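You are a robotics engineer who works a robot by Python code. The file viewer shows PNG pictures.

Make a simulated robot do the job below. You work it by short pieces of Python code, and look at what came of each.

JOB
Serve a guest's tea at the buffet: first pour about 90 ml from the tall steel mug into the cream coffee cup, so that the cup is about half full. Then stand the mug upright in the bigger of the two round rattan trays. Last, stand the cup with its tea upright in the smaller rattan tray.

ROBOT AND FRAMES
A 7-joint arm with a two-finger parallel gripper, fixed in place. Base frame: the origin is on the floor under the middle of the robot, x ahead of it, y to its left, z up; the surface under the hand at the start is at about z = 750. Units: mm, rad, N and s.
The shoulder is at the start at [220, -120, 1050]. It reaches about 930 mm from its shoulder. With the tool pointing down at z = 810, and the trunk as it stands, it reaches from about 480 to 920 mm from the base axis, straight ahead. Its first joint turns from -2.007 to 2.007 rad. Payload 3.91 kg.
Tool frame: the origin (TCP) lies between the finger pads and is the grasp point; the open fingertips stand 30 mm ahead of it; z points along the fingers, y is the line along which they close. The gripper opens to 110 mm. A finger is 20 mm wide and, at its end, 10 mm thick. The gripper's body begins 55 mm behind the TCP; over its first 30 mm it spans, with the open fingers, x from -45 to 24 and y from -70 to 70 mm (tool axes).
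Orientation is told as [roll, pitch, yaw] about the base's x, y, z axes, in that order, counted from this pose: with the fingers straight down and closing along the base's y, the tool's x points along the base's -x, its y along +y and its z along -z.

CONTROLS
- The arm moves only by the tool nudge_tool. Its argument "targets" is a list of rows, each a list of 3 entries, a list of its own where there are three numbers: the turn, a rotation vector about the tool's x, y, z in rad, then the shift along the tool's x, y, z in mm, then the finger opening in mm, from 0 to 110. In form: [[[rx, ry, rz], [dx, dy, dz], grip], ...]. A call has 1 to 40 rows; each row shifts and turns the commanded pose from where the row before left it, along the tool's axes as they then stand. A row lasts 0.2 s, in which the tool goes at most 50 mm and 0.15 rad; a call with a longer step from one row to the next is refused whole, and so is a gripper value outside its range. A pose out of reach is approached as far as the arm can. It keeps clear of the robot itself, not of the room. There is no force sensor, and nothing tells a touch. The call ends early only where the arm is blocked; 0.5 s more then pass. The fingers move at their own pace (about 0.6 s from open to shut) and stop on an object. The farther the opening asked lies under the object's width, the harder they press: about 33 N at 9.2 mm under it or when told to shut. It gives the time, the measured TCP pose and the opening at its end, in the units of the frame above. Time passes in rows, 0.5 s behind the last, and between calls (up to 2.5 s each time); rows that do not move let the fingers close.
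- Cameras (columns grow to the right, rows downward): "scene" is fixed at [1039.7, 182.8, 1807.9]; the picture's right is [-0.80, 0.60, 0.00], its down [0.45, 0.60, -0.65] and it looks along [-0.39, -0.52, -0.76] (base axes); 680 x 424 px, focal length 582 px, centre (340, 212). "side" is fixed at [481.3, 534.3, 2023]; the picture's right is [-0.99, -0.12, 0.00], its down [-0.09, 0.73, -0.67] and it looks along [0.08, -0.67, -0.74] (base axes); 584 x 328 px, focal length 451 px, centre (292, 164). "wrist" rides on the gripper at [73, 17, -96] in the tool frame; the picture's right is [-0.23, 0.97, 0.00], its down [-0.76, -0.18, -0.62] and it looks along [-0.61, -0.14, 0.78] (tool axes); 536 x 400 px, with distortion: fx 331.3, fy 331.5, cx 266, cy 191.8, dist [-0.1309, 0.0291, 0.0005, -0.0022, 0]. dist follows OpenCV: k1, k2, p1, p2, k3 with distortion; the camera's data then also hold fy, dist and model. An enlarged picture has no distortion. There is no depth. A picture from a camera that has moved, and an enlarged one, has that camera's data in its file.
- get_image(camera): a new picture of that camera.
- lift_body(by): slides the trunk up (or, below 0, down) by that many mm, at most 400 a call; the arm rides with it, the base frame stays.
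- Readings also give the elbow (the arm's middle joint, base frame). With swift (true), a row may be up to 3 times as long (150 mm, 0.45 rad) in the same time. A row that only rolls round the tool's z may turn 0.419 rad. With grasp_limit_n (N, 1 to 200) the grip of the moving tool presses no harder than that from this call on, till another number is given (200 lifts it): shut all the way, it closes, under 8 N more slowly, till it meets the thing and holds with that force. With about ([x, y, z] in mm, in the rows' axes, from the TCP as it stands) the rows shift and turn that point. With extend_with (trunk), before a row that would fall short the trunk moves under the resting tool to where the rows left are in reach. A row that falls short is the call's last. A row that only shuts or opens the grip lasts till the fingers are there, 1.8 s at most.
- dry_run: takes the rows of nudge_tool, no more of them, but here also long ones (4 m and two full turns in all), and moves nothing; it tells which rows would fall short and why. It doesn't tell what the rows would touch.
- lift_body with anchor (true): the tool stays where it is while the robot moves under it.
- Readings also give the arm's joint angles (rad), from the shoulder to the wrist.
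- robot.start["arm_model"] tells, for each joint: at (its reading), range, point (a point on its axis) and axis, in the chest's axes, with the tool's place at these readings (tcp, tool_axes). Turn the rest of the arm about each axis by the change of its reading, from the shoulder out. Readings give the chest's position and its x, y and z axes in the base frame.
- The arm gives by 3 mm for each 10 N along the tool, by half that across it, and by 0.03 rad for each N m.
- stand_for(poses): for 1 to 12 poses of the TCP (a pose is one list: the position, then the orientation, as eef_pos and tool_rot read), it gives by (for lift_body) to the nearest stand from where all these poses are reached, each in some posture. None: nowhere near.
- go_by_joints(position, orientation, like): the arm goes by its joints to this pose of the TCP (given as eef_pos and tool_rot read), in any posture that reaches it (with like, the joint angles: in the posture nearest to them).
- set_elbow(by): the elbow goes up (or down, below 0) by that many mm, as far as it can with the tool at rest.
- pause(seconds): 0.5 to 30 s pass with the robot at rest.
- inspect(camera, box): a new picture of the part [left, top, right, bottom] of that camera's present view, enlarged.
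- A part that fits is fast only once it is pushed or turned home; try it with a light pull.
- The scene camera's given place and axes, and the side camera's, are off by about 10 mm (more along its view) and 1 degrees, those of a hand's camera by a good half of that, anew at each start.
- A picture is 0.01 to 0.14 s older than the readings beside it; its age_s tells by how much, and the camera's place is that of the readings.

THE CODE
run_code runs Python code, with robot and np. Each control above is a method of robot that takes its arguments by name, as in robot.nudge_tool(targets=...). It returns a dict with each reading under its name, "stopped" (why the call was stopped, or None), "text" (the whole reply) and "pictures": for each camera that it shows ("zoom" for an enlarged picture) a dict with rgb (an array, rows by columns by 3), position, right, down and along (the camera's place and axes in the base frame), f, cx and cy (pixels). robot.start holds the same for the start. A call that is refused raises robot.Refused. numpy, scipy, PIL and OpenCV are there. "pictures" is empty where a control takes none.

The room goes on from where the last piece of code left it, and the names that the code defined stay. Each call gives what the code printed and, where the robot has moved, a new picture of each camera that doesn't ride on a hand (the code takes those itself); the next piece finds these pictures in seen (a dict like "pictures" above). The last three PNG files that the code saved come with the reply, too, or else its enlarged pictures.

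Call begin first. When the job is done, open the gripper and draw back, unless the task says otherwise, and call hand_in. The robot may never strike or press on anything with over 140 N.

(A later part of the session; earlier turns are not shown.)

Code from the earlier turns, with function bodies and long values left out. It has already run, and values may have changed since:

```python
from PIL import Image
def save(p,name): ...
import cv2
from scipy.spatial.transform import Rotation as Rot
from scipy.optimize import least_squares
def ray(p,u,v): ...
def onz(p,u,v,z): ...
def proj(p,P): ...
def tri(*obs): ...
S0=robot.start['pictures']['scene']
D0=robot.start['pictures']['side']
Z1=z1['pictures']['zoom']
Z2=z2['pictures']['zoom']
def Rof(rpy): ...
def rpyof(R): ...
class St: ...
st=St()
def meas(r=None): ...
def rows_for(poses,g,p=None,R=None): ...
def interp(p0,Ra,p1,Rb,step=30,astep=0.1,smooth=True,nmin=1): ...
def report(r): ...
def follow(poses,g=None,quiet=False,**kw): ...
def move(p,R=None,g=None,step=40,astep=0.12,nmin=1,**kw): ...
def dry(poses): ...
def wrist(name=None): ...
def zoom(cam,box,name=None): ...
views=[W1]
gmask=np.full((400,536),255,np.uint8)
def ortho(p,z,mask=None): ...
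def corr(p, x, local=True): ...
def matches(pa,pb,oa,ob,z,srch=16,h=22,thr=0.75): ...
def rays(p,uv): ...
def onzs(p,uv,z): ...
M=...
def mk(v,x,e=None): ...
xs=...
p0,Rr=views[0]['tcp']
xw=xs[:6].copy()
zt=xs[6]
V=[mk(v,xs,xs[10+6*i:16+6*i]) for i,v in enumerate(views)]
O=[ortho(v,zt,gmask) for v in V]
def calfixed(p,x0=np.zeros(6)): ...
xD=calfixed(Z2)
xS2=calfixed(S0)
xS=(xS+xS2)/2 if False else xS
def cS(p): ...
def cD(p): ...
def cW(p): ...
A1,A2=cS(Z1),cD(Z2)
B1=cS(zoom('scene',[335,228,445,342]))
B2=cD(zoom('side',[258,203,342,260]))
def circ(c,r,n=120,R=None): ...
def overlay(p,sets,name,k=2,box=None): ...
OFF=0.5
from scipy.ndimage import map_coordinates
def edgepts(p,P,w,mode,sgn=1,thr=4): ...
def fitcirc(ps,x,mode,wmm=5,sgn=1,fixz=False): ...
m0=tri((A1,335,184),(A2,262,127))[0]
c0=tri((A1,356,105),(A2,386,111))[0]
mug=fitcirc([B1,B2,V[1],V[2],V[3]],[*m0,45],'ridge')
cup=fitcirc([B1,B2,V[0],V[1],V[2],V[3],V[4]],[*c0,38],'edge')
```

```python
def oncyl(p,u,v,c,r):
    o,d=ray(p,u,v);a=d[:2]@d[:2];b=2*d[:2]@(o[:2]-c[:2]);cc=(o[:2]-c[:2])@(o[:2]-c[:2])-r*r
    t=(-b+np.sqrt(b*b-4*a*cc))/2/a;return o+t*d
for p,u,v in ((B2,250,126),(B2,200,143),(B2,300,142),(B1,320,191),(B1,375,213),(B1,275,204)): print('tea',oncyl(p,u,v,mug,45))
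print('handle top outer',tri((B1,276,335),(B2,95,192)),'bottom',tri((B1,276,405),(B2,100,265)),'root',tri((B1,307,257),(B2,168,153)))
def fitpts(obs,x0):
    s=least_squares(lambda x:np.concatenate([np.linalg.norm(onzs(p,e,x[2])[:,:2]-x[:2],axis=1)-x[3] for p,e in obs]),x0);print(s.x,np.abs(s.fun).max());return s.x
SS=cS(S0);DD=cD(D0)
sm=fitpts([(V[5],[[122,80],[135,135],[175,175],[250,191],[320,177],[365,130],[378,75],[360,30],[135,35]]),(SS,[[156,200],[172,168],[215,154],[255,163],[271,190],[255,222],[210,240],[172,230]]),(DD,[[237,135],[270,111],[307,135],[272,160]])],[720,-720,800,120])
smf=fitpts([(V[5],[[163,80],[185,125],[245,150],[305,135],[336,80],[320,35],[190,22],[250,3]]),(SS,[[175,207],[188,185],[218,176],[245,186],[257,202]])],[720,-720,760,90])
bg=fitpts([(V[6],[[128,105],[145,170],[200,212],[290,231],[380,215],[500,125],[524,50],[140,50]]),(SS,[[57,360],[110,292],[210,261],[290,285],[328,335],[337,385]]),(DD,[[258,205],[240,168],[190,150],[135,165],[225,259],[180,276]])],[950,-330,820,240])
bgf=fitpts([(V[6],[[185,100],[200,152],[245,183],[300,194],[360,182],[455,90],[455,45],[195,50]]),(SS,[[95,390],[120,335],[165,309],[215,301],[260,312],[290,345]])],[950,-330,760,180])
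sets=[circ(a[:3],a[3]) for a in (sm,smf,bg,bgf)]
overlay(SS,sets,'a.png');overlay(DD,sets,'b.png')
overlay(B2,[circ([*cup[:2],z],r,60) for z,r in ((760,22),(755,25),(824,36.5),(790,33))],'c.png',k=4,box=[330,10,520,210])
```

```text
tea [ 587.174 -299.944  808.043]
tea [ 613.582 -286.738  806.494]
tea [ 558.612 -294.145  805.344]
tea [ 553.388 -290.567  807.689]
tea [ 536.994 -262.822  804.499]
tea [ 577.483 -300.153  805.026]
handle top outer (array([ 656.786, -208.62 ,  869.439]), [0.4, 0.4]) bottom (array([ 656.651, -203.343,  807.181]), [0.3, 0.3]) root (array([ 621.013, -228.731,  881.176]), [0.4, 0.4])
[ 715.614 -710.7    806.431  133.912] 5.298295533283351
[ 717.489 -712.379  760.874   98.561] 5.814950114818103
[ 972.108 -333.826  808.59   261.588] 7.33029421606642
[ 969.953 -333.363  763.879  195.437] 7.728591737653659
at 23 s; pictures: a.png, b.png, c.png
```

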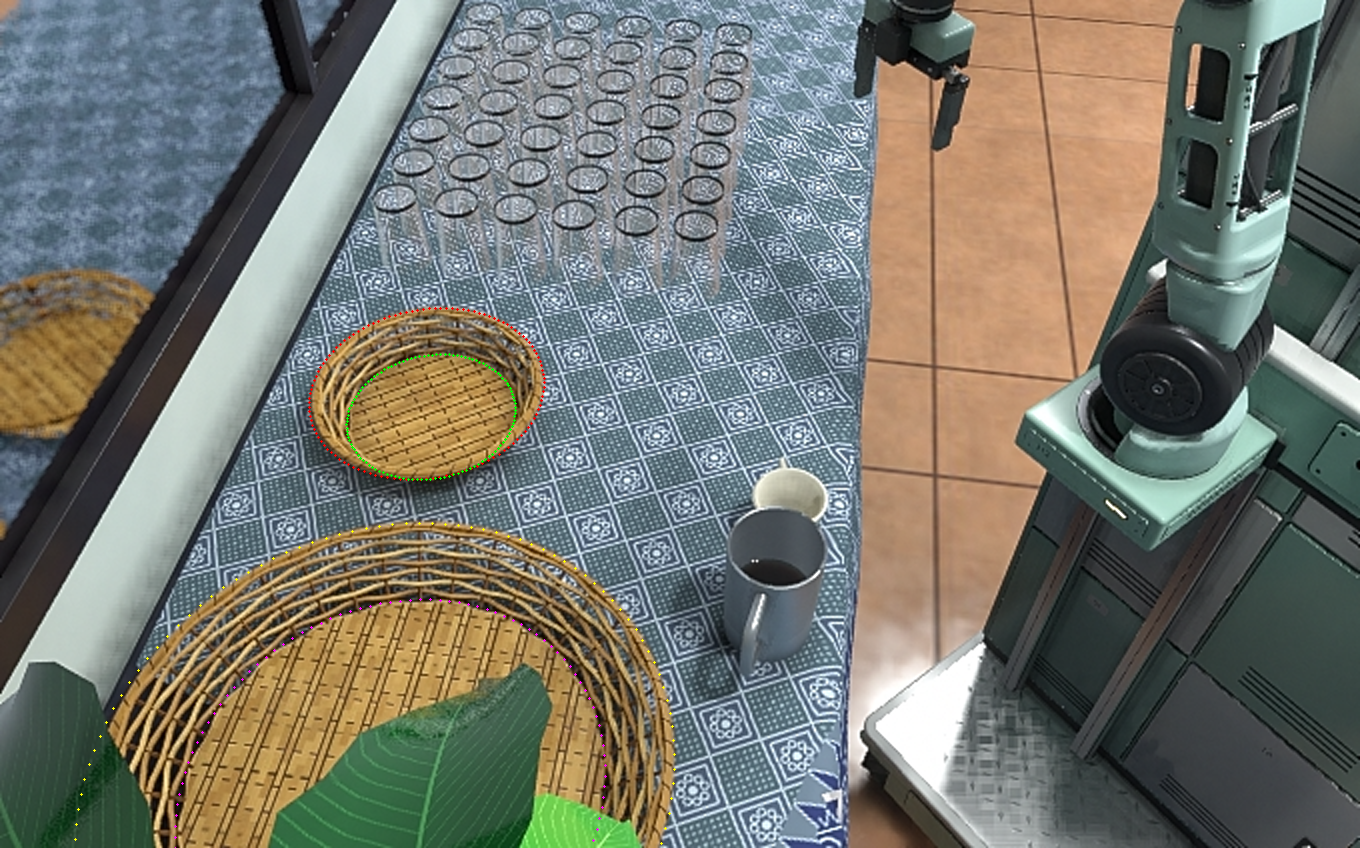

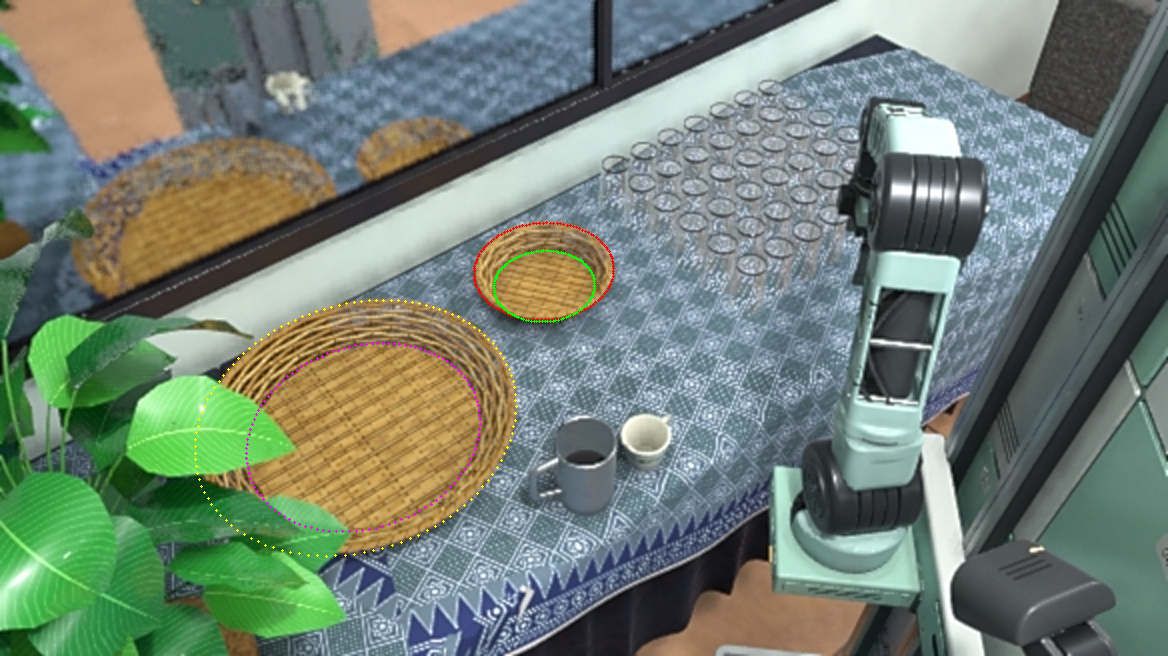

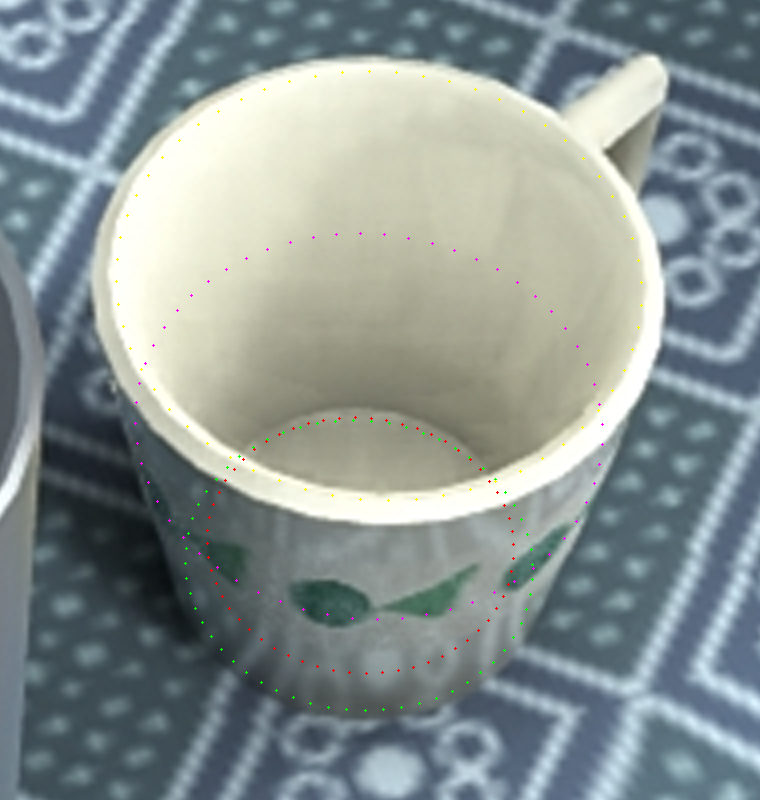

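```python
AM=robot.start['arm_model']
def fk(q,chest):
    Rr=np.eye(3);t=np.zeros(3);pts=[]
    for i in range(7):
        a=np.array(AM['axis'][i]);a/=np.linalg.norm(a);c=np.array(AM['point'][i])
        pts.append(Rr@c+t+chest)
        Q=Rot.from_rotvec(a*(q[i]-AM['at'][i])).as_matrix()
        t=t+Rr@(c-Q@c);Rr=Rr@Q
    return Rr@np.array(AM['tcp'])+t+chest,Rr@np.array(AM['tool_axes']).T,np.array(pts)
LO,HI=np.array(AM['range']).T
def ik(p,R,q0,chest,w=1.0):
    def res(q):
        a,A,_=fk(q,chest);return np.r_[a-p,300*Rot.from_matrix(A@R.T).as_rotvec(),w*(q-q0)]
    s=least_squares(res,np.clip(q0,LO+1e-3,HI-1e-3),bounds=(LO,HI));return s.x,np.linalg.norm(s.fun[:6])
def Rg(psi,phi):
    psi,phi=np.radians([psi,phi])
    z=np.array([np.cos(phi)*np.cos(psi),np.cos(phi)*np.sin(psi),-np.sin(phi)]);x=np.array([np.sin(phi)*np.cos(psi),np.sin(phi)*np.sin(psi),np.cos(phi)])
    return np.c_[x,np.cross(z,x),z]
q=np.array(st.last['joint angles']);print(fk(q,np.array(st.last['chest position']))[0],st.last['eef_pos'])
def path(seq,cz,q):
    ch=np.array([221.5,-1,cz]);p,R=fk(q,ch)[:2]
    for n,(p1,R1) in seq:
        worst=0
        for a,A in interp(p,R,np.array(p1,float),R1,60,0.25,smooth=False):
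            q,e=ik(a,A,q,ch);worst=max(worst,e)
        p,R=np.array(p1,float),R1;pts=fk(q,ch)[2]
        print(' ',n,q,'err %.1f'%worst,'elbow',pts[3].round(),'wrist',pts[5].round())
C=np.array([mug[0],mug[1],835.]);G=Rg(85,25)
seq=[('a',([600,-380,1040],Rg(85,90))),('b',([580,-380,1000],G)),('pre',(C-G[:,2]*110,G)),('grasp',(C-G[:,2]*16,G)),('lift',(C-G[:,2]*16+[0,0,120],G)),('pp',([493,-450,930],Rg(90,25))),('pour',([493,-380,890],Rg(90,95))),('back',([493,-450,950],Rg(90,25))),('tray',([860,-330,950],Rg(25,25))),('down',([860,-330,850],Rg(25,25)))]
for cz in (1049,1200,1300): print(cz);path(seq,cz,q.copy())
pt,Rt=meas()
def box(x0,x1,y0,y1,z0,z1,n=14):
    P=[]
    for t in np.linspace(0,1,n):
        for a in (0,1):
            for b in (0,1):
                P+=[[t,a,b],[a,t,b],[a,b,t]]
    return np.array([x0,y0,z0])+np.array(P)*[x1-x0,y1-y0,z1-z0]
H1=cS(zoom('scene',[255,150,385,280]));H2=cD(zoom('side',[215,120,305,195]))
sets=[box(-45,24,-70,70,-85,-55)@Rt.T+pt,box(-48,-25,-25,25,-110,-65)@Rt.T+pt]
overlay(H1,sets,'a.png');overlay(H2,sets,'b.png')
```

```text
[ 718.146 -336.769 1042.734] [718.3, -338.7, 1041.9]
1049
  a [ 0.546  0.322 -0.069  1.834  0.027  0.988  1.032] err 0.0 elbow [ 353. -203. 1400.] wrist [ 600. -380. 1245.]
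  b [1.003 0.777 0.132 1.574 0.621 1.711 0.569] err 0.0 elbow [ 384. -365. 1295.] wrist [ 564. -565. 1087.]
  pre [0.984 0.956 0.124 1.659 0.608 1.492 0.422] err 0.0 elbow [ 410. -395. 1239.] wrist [ 556. -540.  968.]
  grasp [0.91  0.972 0.175 1.854 0.696 1.268 0.351] err 0.0 elbow [ 433. -381. 1234.] wrist [ 564. -455.  928.]
  lift [0.924 0.702 0.195 1.91  0.706 1.431 0.489] err 0.0 elbow [ 393. -335. 1317.] wrist [ 564. -455. 1048.]
  pp [1.132 0.94  0.072 1.479 0.414 1.771 0.361] err 0.0 elbow [ 364. -418. 1244.] wrist [ 493. -636. 1017.]
  pour [ 0.528  0.418 -0.231  2.296  0.078  0.38   0.762] err 0.0 elbow [ 380. -222. 1383.] wrist [ 493. -362. 1094.]
  back [1.103 0.903 0.028 1.482 0.439 1.811 0.351] err 0.0 elbow [ 368. -408. 1256.] wrist [ 493. -636. 1037.]
  tray [0.706 0.854 0.229 1.622 1.635 0.742 0.734] err 0.0 elbow [ 464. -316. 1272.] wrist [ 692. -408. 1037.]
  down [0.707 1.057 0.232 1.573 1.747 0.757 0.517] err 0.0 elbow [ 493. -341. 1205.] wrist [ 692. -408.  937.]
1200
  a [ 0.493  0.57  -0.137  1.974  0.13   0.606  0.942] err 0.0 elbow [ 428. -237. 1502.] wrist [ 600. -380. 1245.]
  b [1.059 1.073 0.217 1.529 0.522 1.484 0.482] err 0.0 elbow [ 401. -424. 1350.] wrist [ 564. -565. 1087.]
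  pre [1.035 1.307 0.201 1.473 0.511 1.334 0.386] err 0.0 elbow [ 421. -441. 1264.] wrist [ 556. -540.  968.]
  grasp [0.973 1.357 0.254 1.626 0.576 1.114 0.329] err 0.0 elbow [ 443. -429. 1246.] wrist [ 564. -455.  928.]
  lift [1.    1.065 0.291 1.822 0.603 1.181 0.403] err 0.0 elbow [ 420. -410. 1354.] wrist [ 564. -455. 1048.]
  pp [1.167 1.254 0.132 1.344 0.341 1.596 0.326] err 0.0 elbow [ 373. -462. 1284.] wrist [ 493. -636. 1017.]
  pour [ 0.649  0.833 -0.088  2.256  0.404 -0.002  0.46 ] err 0.0 elbow [ 464. -309. 1429.] wrist [ 493. -362. 1094.]
  back [1.144 1.207 0.094 1.374 0.373 1.619 0.309] err 0.0 elbow [ 377. -455. 1301.] wrist [ 493. -636. 1037.]
  tray [0.876 1.23  0.492 1.517 1.629 0.581 0.4  ] err 0.0 elbow [ 472. -393. 1297.] wrist [ 692. -408. 1037.]
  down [0.842 1.458 0.458 1.343 1.62  0.619 0.326] err 0.0 elbow [ 489. -394. 1210.] wrist [ 692. -408.  937.]
1300
  a [ 0.504  0.789 -0.123  1.97   0.229  0.397  0.855] err 0.0 elbow [ 479. -267. 1543.] wrist [ 600. -380. 1245.]
  b [1.085 1.305 0.265 1.397 0.441 1.393 0.466] err 0.0 elbow [ 406. -450. 1365.] wrist [ 564. -565. 1087.]
  pre [1.053 1.568 0.245 1.234 0.425 1.313 0.402] err 0.0 elbow [ 418. -447. 1265.] wrist [ 556. -540.  968.]
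  grasp [0.993 1.625 0.292 1.368 0.469 1.103 0.36 ] err 0.0 elbow [ 437. -432. 1244.] wrist [ 564. -455.  928.]
  lift [1.034 1.324 0.332 1.667 0.502 1.086 0.399] err 0.0 elbow [ 425. -439. 1359.] wrist [ 564. -455. 1048.]
  pp [1.18  1.501 0.168 1.135 0.283 1.56  0.331] err 0.0 elbow [ 373. -472. 1290.] wrist [ 493. -636. 1017.]
  pour [ 0.729  1.115  0.002  2.126  0.405 -0.169  0.44 ] err 0.0 elbow [ 489. -359. 1435.] wrist [ 493. -362. 1094.]
  back [1.169 1.447 0.144 1.186 0.31  1.564 0.318] err 0.0 elbow [ 376. -471. 1310.] wrist [ 493. -636. 1037.]
  tray [0.987 1.554 0.709 1.343 1.368 0.425 0.356] err 0.0 elbow [ 452. -425. 1278.] wrist [ 692. -408. 1037.]
  down [0.889 1.77  0.626 1.053 1.289 0.542 0.423] err 0.0 elbow [ 470. -392. 1195.] wrist [ 692. -408.  937.]
at 23 s; pictures: a.png, b.png
```

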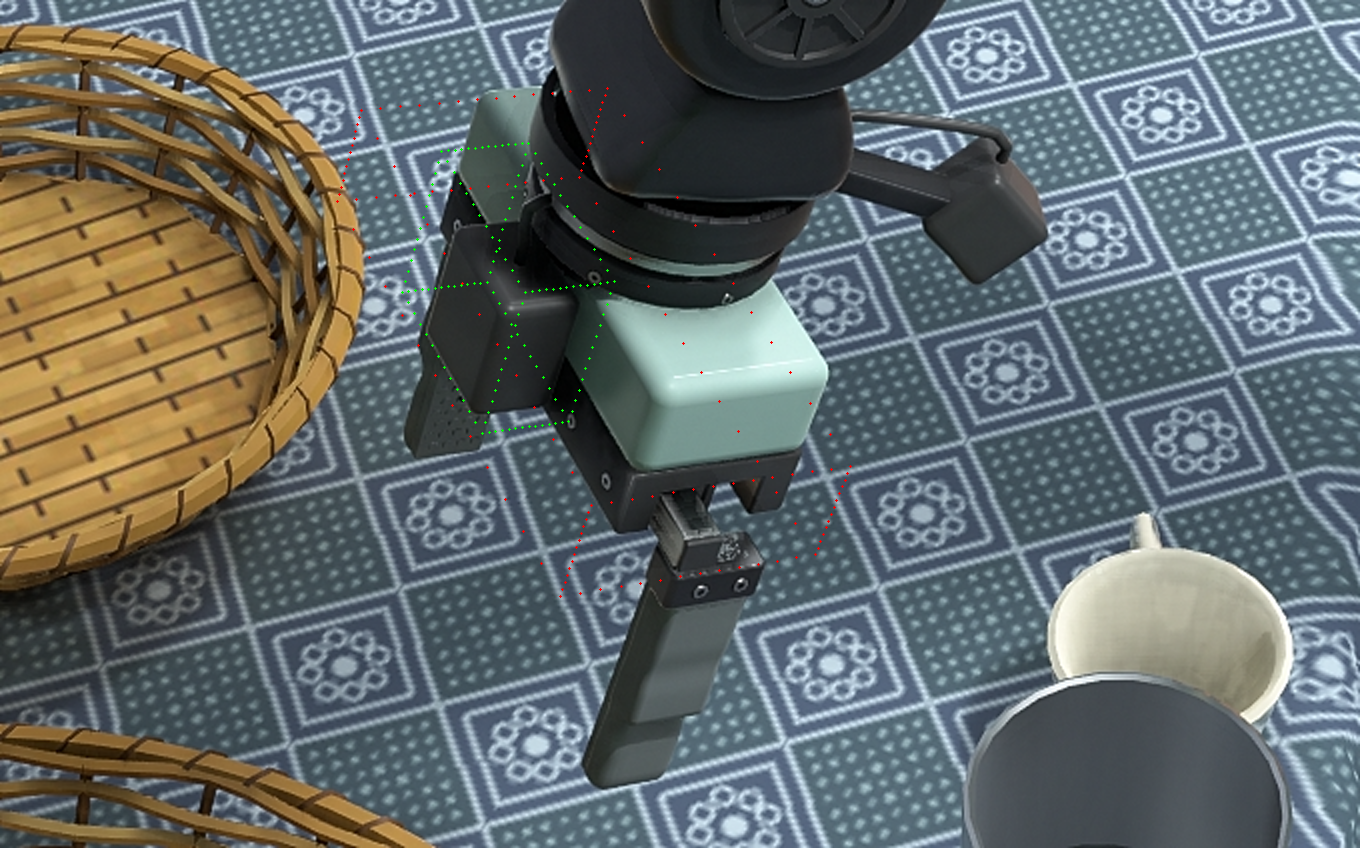

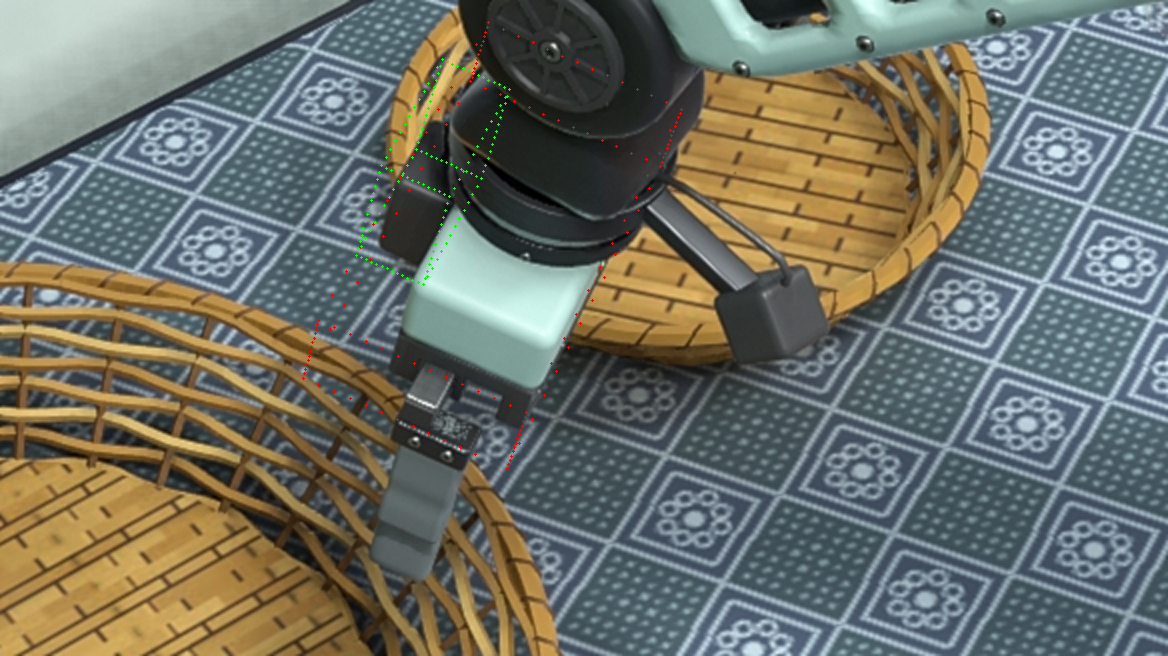

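```python
C=np.array([mug[0],mug[1],832.]);G=Rg(85,25)
seq=[([600,-380,1040],Rg(85,90)),([570,-390,990],G),(C-G[:,2]*110,G)]
dry(seq)
for a,A in seq: move(a,A)
Wp=cW(wrist())
overlay(Wp,[circ(mug[:3],mug[3],60),circ(cup[:3],cup[3],60),circ([*mug[:2],zt],47.5,60)],'a.png')
save(zoom('side',[240,150,360,270]),'b.png')
```

```text
every row is in reach
t 27.3 pos [ 599.  -380.4 1041. ] rot [-0.005, 0.001, -1.658] gap 109.9 stop None | err [-1.  -0.4  1. ] [0.082 0.28  0.004]
   q [0.515, 0.318, -0.103, 1.834, 0.037, 0.993, 1.023] elbow [351.5, -200.8, 1401.7] chest [220.9, -0.1, 1048.5]
t 30.6 pos [ 569.3 -388.5  990.3] rot [0.007, 1.133, -1.65] gap 109.9 stop None | err [-0.7  1.5  0.3] [-0.098 -0.162  0.099]
   q [0.997, 0.787, 0.087, 1.576, 0.614, 1.721, 0.524] elbow [383.9, -367.9, 1293.0] chest [221.3, -0.9, 1049.3]
t 32.0 pos [ 571.2 -356.5  878.7] rot [0.001, 1.137, -1.655] gap 109.9 stop None | err [-1.475 -1.865  0.212] [ 0.143 -0.037  0.124]
   q [0.96, 0.958, 0.091, 1.656, 0.623, 1.503, 0.401] elbow [414.2, -392.8, 1238.1] chest [221.3, -0.9, 1049.3]
at 33 s; pictures: scene, side, a.png, b.png
```

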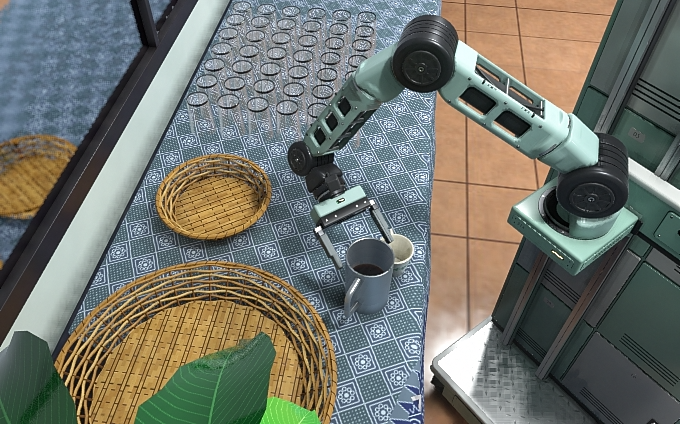

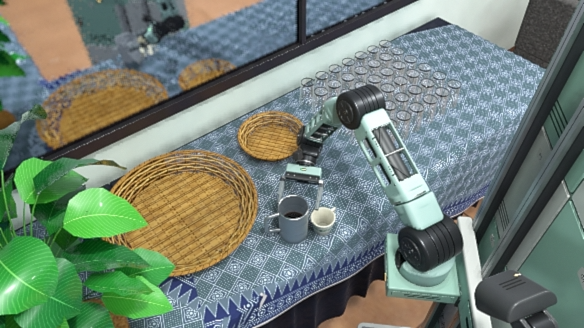

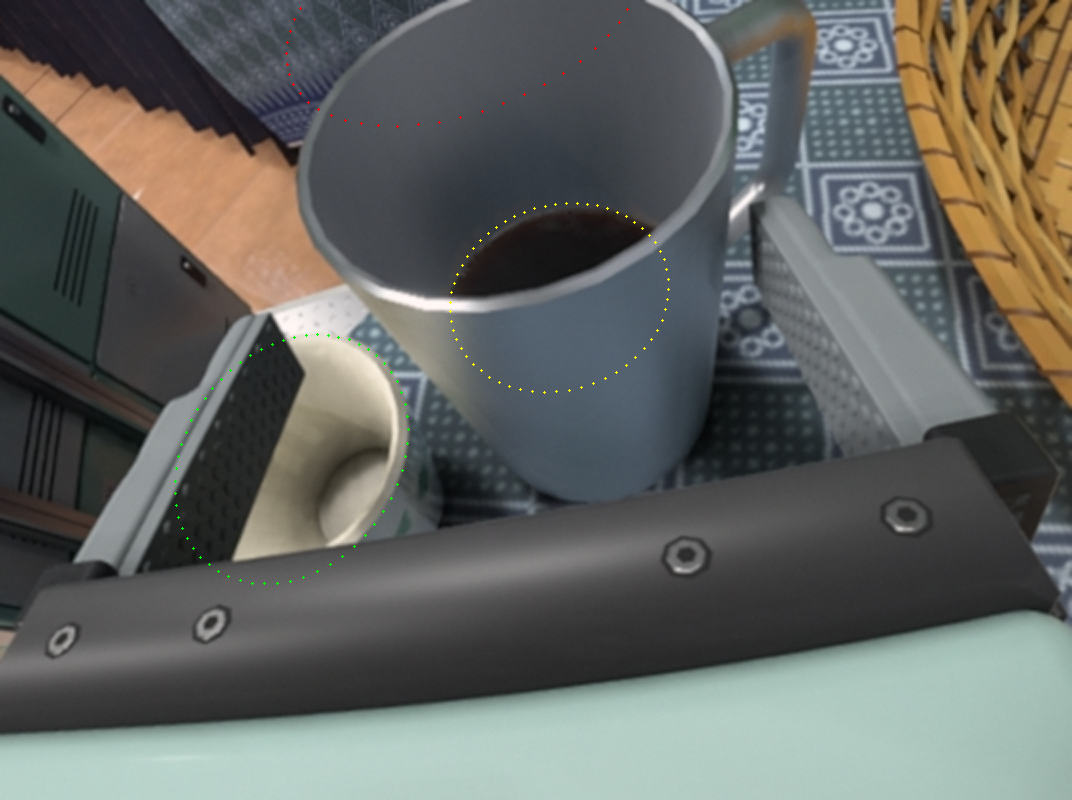

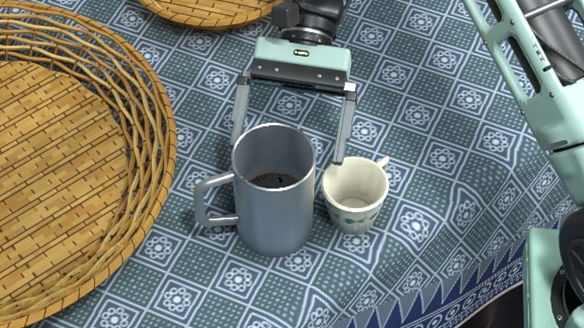

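```python
robot.pause(seconds=2)
B1=cS(zoom('scene',[320,215,430,329]));B2=cD(zoom('side',[255,188,345,255]));Wp=cW(wrist())
m0=tri((cS(seen['scene']),369,257),(cD(seen['side']),292,208));print(m0)
mug_old=mug.copy()
mug=fitcirc([B1,B2,Wp],[*m0[0][:2],894.7,46.3],'ridge')
cup2=fitcirc([B2],cup,'edge',fixz=True)
for p,n in ((B1,'a'),(B2,'b'),(Wp,'c')):
    overlay(p,[circ(mug[:3],mug[3],60),circ(cup[:3],cup[3],60),circ([*mug[:2],zt],47.5,60),circ([*mug[:2],806],45,60)],n+'.png')
```

```text
(array([ 588.361, -304.66 ,  894.574]), [2.0, 2.0])
[ 585.403 -305.582  894.886   46.14 ] 0.2472130092896876 [99, 112, 77]
[ 492.928 -329.981  823.125   39.785] 0.09872822280384241 [103]
at 36 s; pictures: scene, side, a.png, b.png, c.png
```

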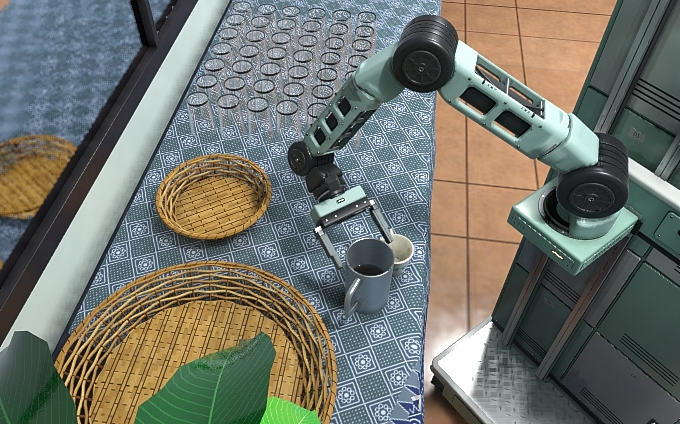

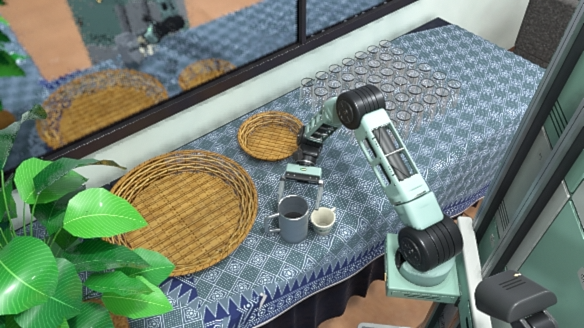

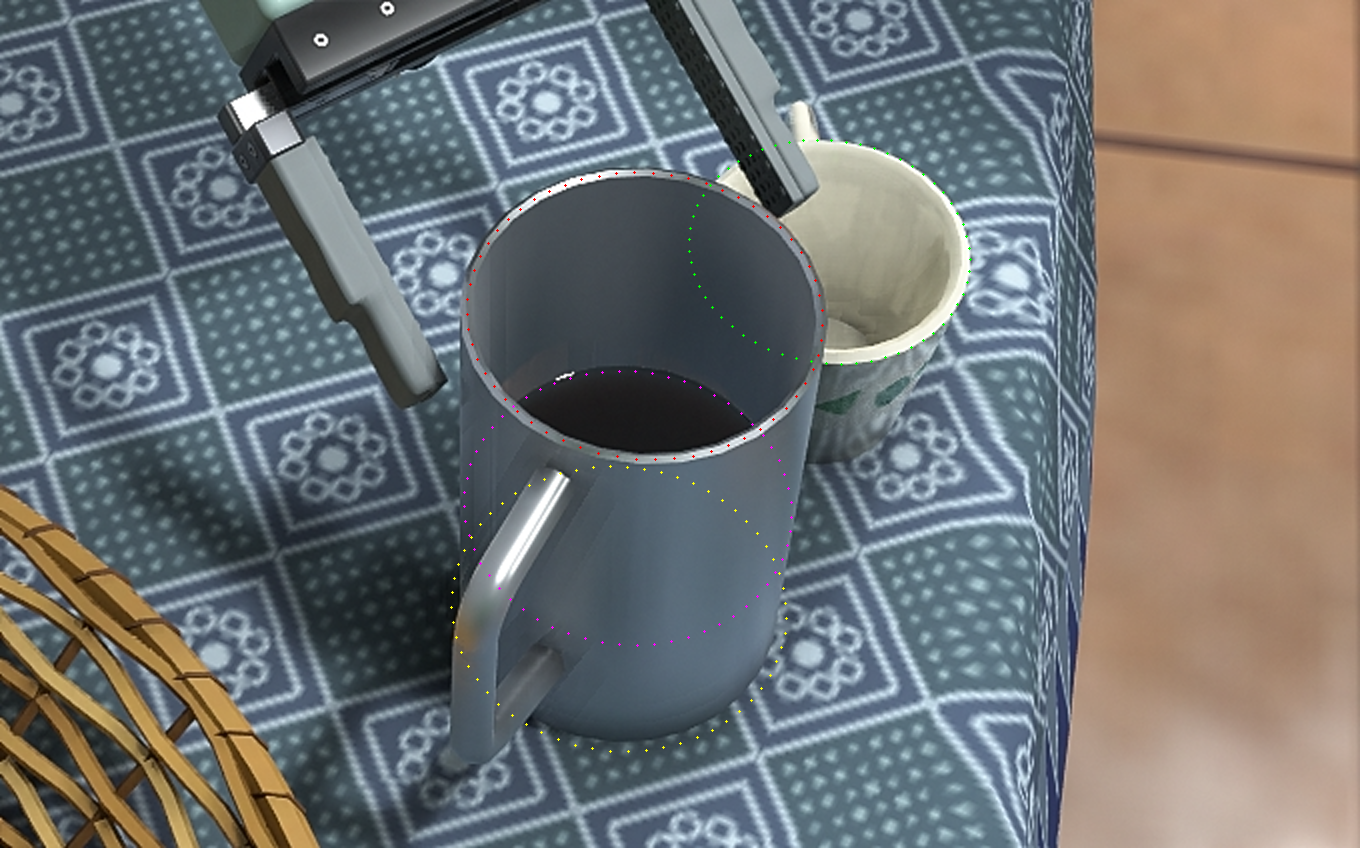

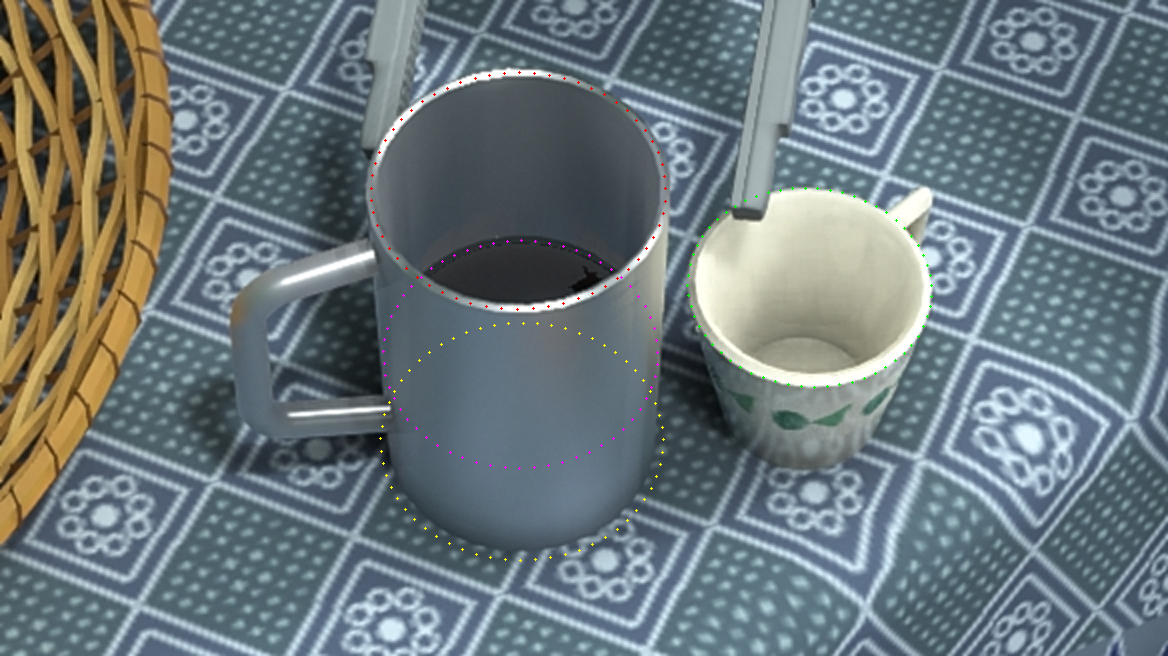

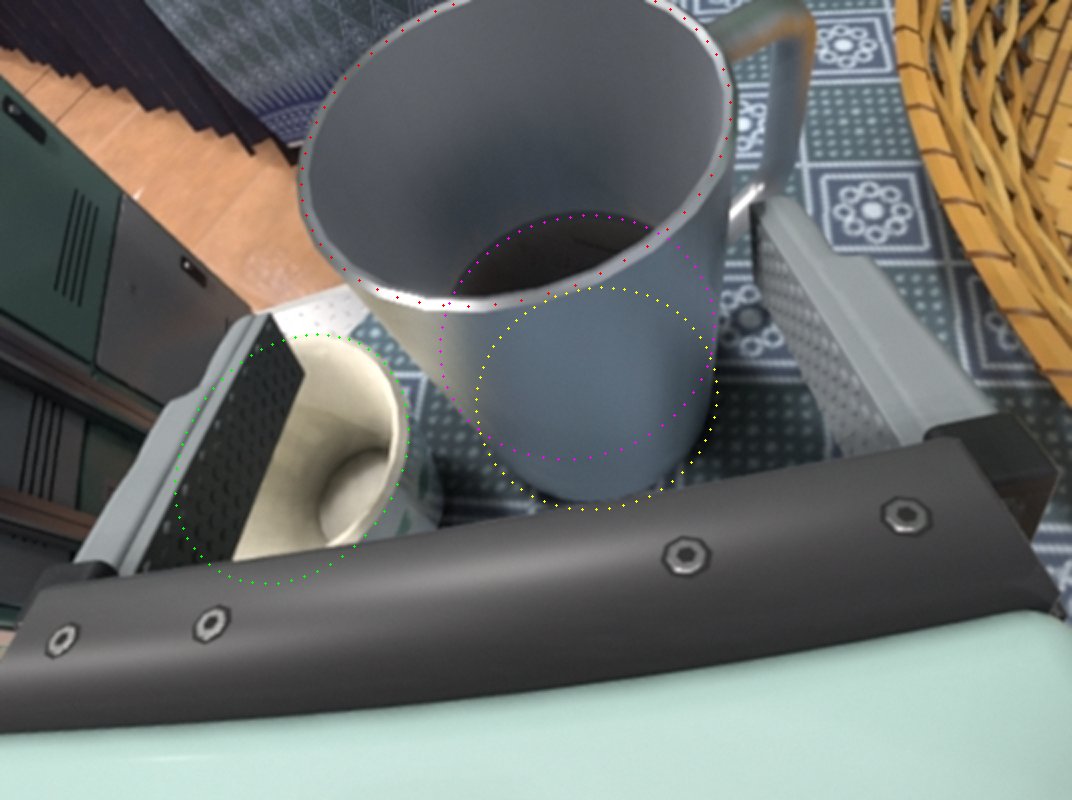

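```python
h=tri((B1,237,315),(B2,122,158));print(h,np.degrees(np.arctan2(*(h[0][:2]-mug[:2])[::-1])))
move(st.p-st.R[:,2]*45,step=25)
C=np.array([mug[0],mug[1],837.]);G=Rg(70,25)
move(C-G[:,2]*105,G,step=25)
B1=cS(zoom('scene',[320,215,430,329]));B2=cD(zoom('side',[255,188,345,255]));Wp=cW(wrist())
m2=fitcirc([B1,B2,Wp],mug,'ridge')
for p,n in ((B2,'b'),(Wp,'c')):
    overlay(p,[circ(mug[:3],mug[3],60),circ(cup[:3],cup[3],60),circ([*mug[:2],zt],47.5,60)],n+'.png')
```

```text
(array([ 667.988, -269.889,  864.355]), [0.6, 0.6]) 23.373743082916835
t 37.0 pos [ 568.9 -396.3  897.9] rot [-0.001, 1.134, -1.657] gap 109.9 stop None | err [-0.221 -1.036  0.394] [-0.024  0.026  0.113]
   q [0.995, 0.965, 0.072, 1.543, 0.593, 1.613, 0.433] elbow [404.3, -400.9, 1239.1] chest [221.3, -0.9, 1049.3]
t 38.1 pos [ 551.5 -394.7  883.1] rot [0.008, 1.136, -1.909] gap 109.9 stop None | err [-1.355  0.305  1.725] [ 0.018 -0.212  0.207]
   q [1.075, 0.923, 0.058, 1.723, 0.752, 1.449, 0.401] elbow [376.6, -410.2, 1247.8] chest [221.2, -0.9, 1049.3]
[ 585.4   -305.688  894.784   46.203] 0.25463202163405896 [96, 112, 64]
at 38 s; pictures: scene, side, b.png, c.png
```

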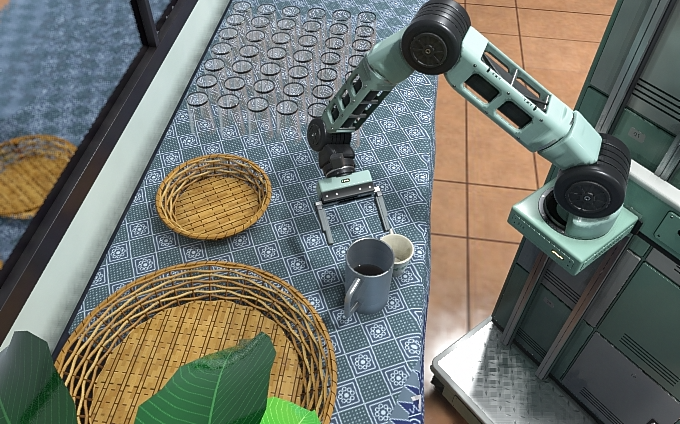

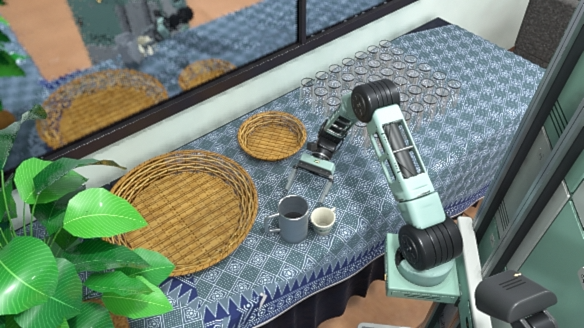

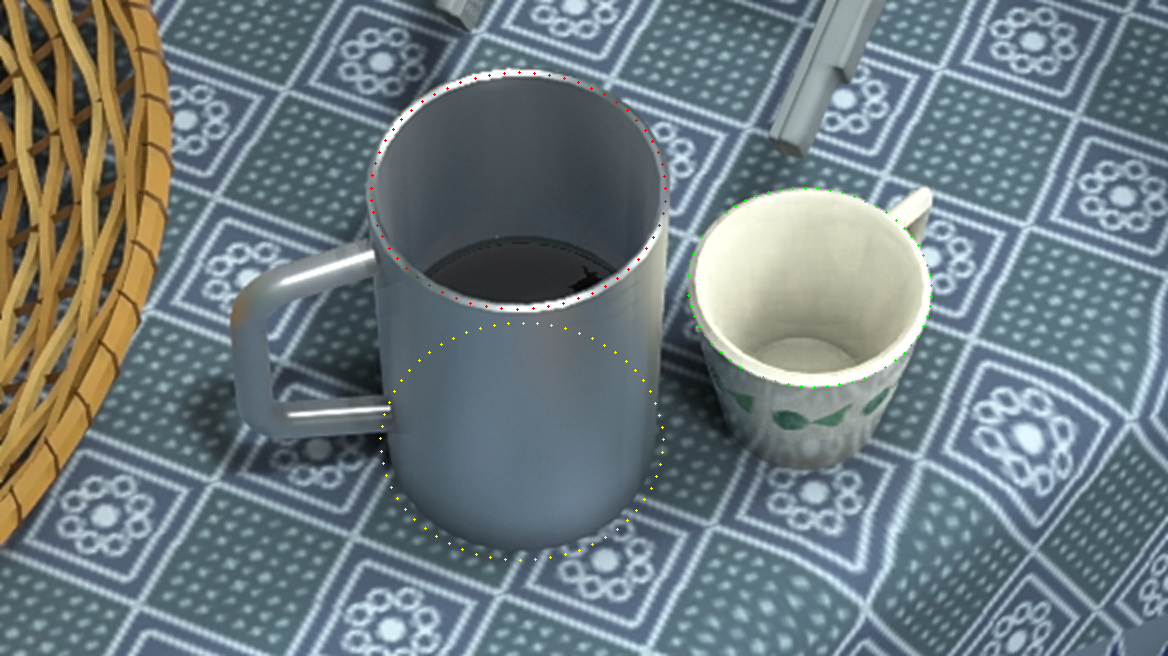

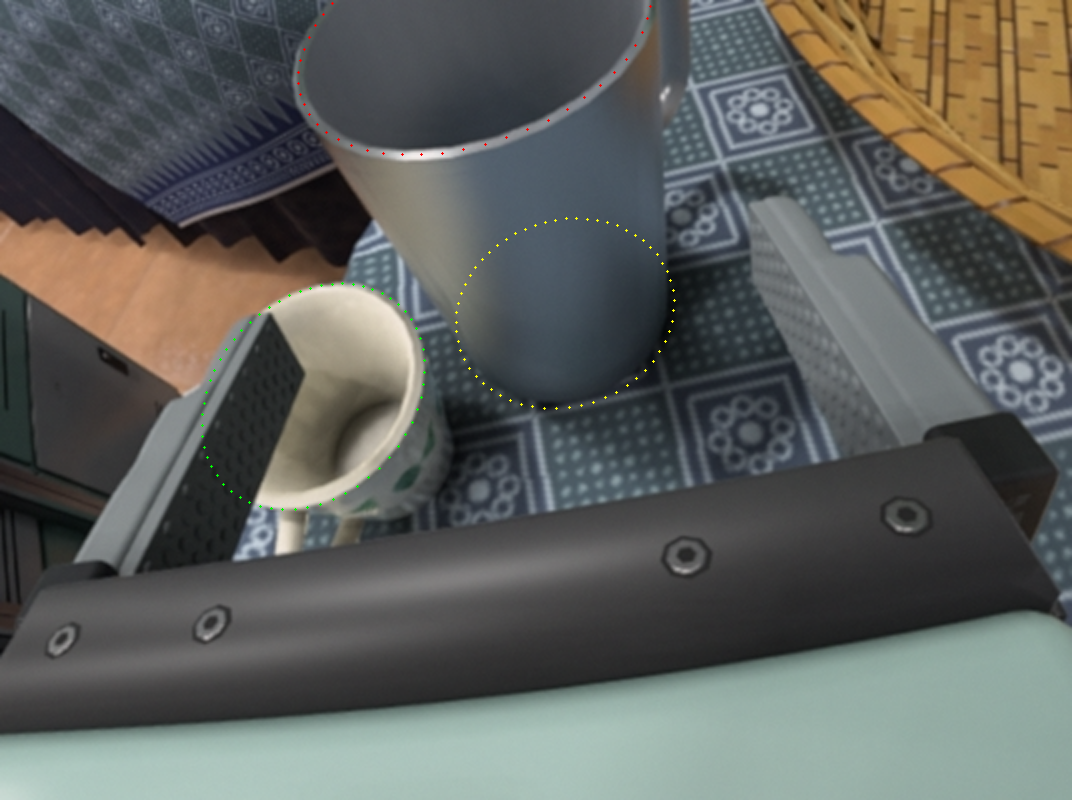

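```python
mug=m2;C=np.array([mug[0],mug[1],837.]);G=Rg(73,25)
move(C-G[:,2]*100,G,step=25,quiet=True)
move(C-G[:,2]*58,G,step=15)
Wp=cW(wrist());B2=cD(zoom('side',[255,188,345,255]))
m2=fitcirc([B2,Wp],mug,'ridge')
pm,Rm=meas();print('mug axis in tool',Rm.T@(np.array([*m2[:2],837])-pm))
if np.linalg.norm(m2[:3]-mug[:3])<2.5:
    move(C-G[:,2]*16,G,step=12)
    Wp=cW(wrist());B2=cD(zoom('side',[255,188,345,255]));B1=cS(zoom('scene',[320,215,430,329]))
    m2=fitcirc([B1,B2,Wp],mug,'ridge')
    pm,Rm=meas();print('mug axis in tool',Rm.T@(np.array([*m2[:2],837])-pm))
for p,n in ((B1,'a'),(B2,'b'),(Wp,'c')):
    overlay(p,[circ(mug[:3],mug[3],60),circ(cup[:3],cup[3],60)],n+'.png',k=2 if n!='a' else 1)
```

```text
t 40.1 pos [ 569.1 -355.2  862.5] rot [0.001, 1.136, -1.871] gap 109.9 stop None | err [-0.932  0.757  0.988] [ 0.077 -0.049 -0.252]
   q [1.016, 0.946, 0.086, 1.773, 0.77, 1.37, 0.379] elbow [398.4, -399.6, 1241.7] chest [221.3, -0.9, 1049.3]
[ 585.501 -305.974  894.415   46.164] 0.23106060974640386 [112, 73]
mug axis in tool [-1.276  1.053 57.791]
t 41.7 pos [ 580.  -318.4  844.9] rot [0.0, 1.135, -1.869] gap 109.9 stop None | err [-1.161  1.155  1.138] [ 0.029 -0.009 -0.086]
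   q [0.977, 0.962, 0.115, 1.843, 0.817, 1.278, 0.344] elbow [410.0, -396.2, 1233.7] chest [221.3, -0.9, 1049.2]
[ 585.458 -305.462  895.071   46.128] 0.2612698301478318 [103, 119, 54]
mug axis in tool [-1.264  1.416 15.999]
at 42 s; pictures: scene, side, a.png, b.png, c.png
```

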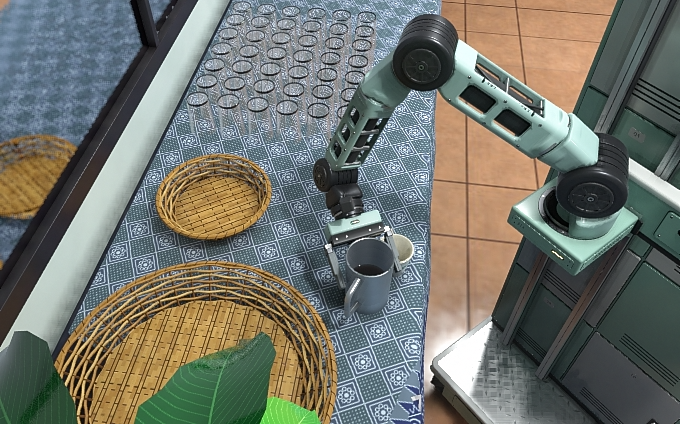

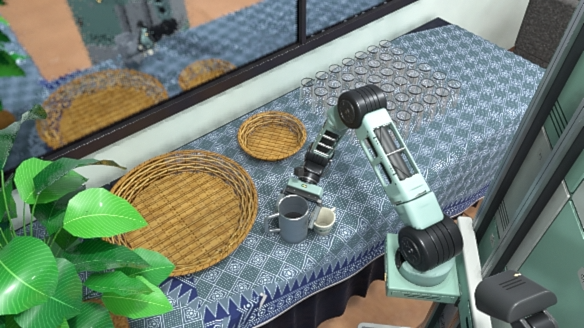

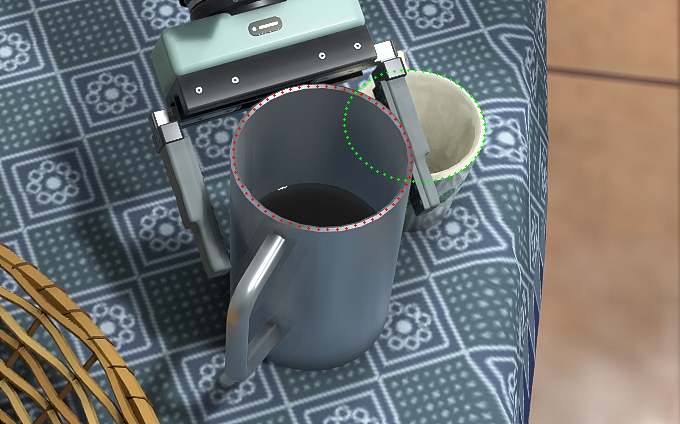

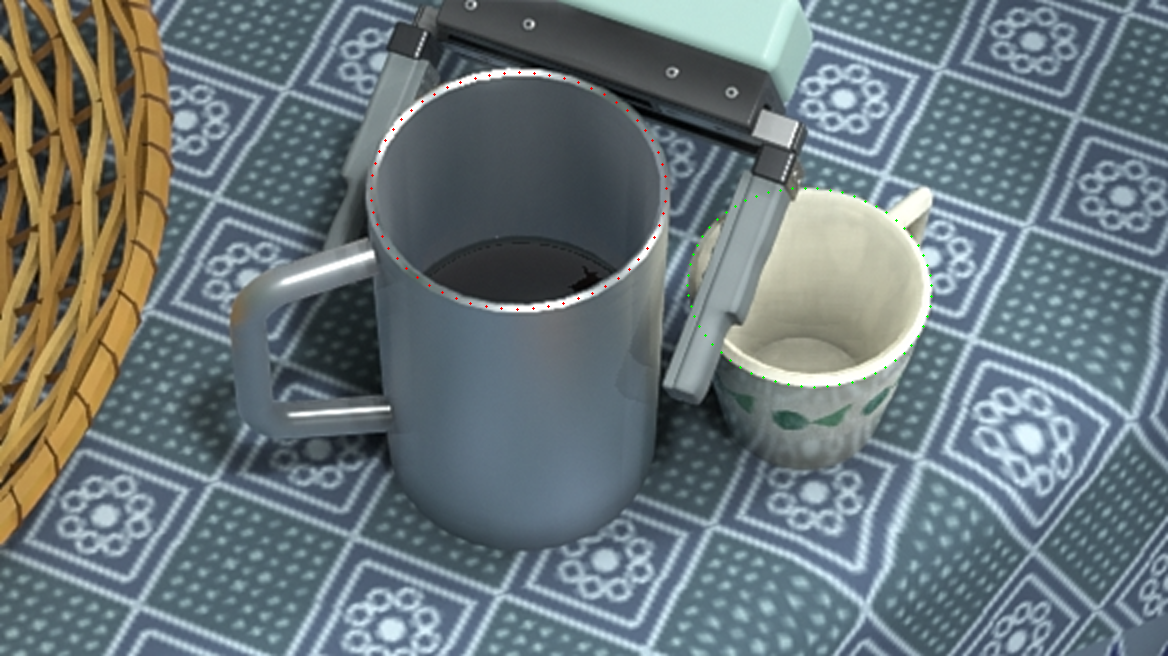

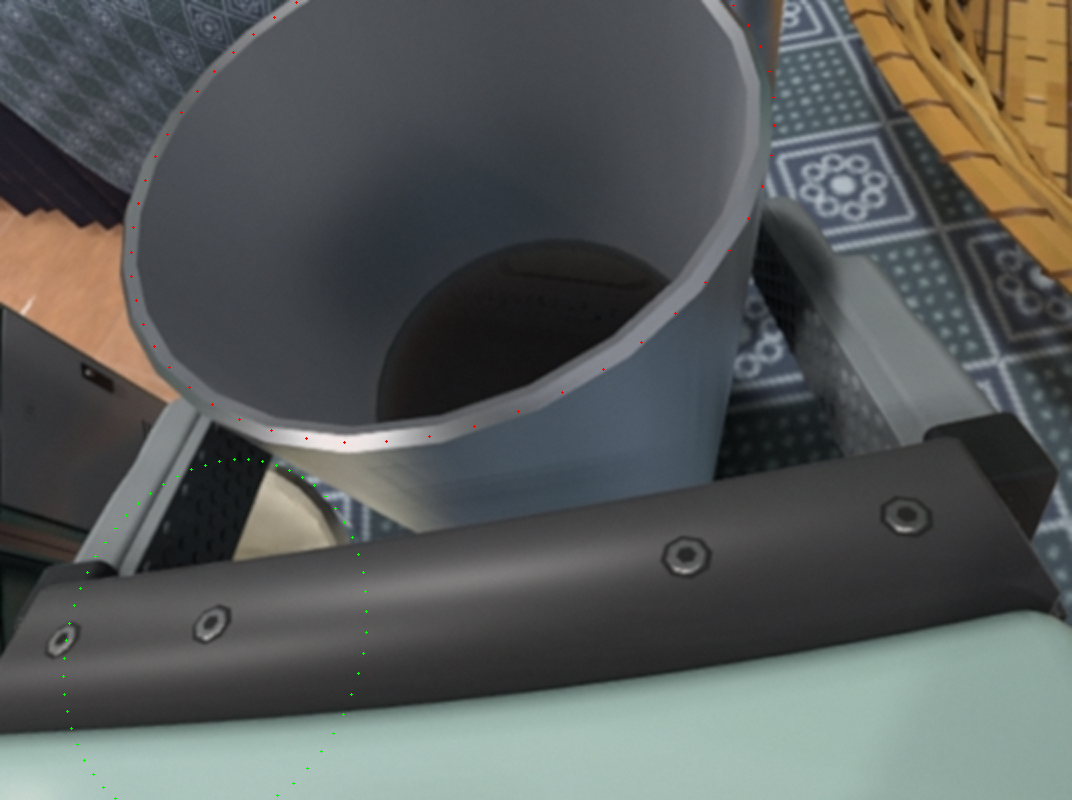

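```python
move(st.p+st.R@np.array([-1,0.9,1.5]),quiet=True)
def grip(g,n=1,**kw):
    r=robot.nudge_tool(targets=[[[0,0,0],[0,0,0],g]]*n,**kw);st.g=g;st.last=r;report(r);return r
grip(0,grasp_limit_n=12)
grip(0,3,grasp_limit_n=200)
Wg=cW(wrist());B2=cD(zoom('side',[255,188,345,255]));B1=cS(zoom('scene',[320,215,430,329]))
m2=fitcirc([B1,B2],mug,'ridge')
pg,Rgm=meas();pg_cmd,Rg_cmd=st.p.copy(),st.R.copy()
# mug frame: x forward (pour), z axis, origin at the rim's centre
Rm0=Rot.from_euler('z',73,degrees=True).as_matrix()
mug_t=Rgm.T@(m2[:3]-pg);mug_R=Rgm.T@Rm0;print(mug_t,mug_R)
move(st.p+[0,0,25],step=8)
Wl=cW(wrist())
def mugpose():
    p,R=meas();return p+R@mug_t,R@mug_R
B2=cD(zoom('side',[255,183,345,250]))
c,Rm=mugpose()
overlay(B2,[circ(c,46.2,60,Rm),circ(cup[:3],cup[3],60)],'b.png')
Image.fromarray(np.hstack([Wg['rgb'],Wl['rgb']]).astype(np.uint8)).save('c.png')
```

```text
t 44.6 pos [ 581.5 -318.5  843.3] rot [0.005, 1.138, -1.86] gap 92.1 stop None | err [-0.795  0.422  1.078] [ 0.159 -0.174  0.17 ]
   q [0.976, 0.97, 0.115, 1.833, 0.813, 1.283, 0.344] elbow [412.8, -396.6, 1233.4] chest [221.2, -0.9, 1049.3]
t 45.2 pos [ 581.  -318.3  843.3] rot [0.005, 1.136, -1.862] gap 91.8 stop None | err [-1.295  0.622  1.078] [ 0.049 -0.141  0.056]
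   q [0.977, 0.967, 0.115, 1.836, 0.815, 1.279, 0.342] elbow [411.0, -394.0, 1235.1] chest [221.4, -0.9, 1049.2]
[ 585.304 -305.839  894.271   46.206] 0.20666021321418881 [90, 119]
[51.777  0.592 -9.521] [[ 0.421  0.002  0.907]
 [ 0.001 -1.     0.002]
 [ 0.907 -0.    -0.421]]
t 46.5 pos [ 581.7 -317.2  867.9] rot [0.001, 1.133, -1.864] gap 91.8 stop None | err [-0.595  1.722  0.678] [-0.087  0.001  0.149]
   q [0.974, 0.908, 0.117, 1.857, 0.812, 1.304, 0.375] elbow [406.8, -389.5, 1255.9] chest [221.4, -0.9, 1049.2]
at 47 s; pictures: scene, side, b.png, c.png
```

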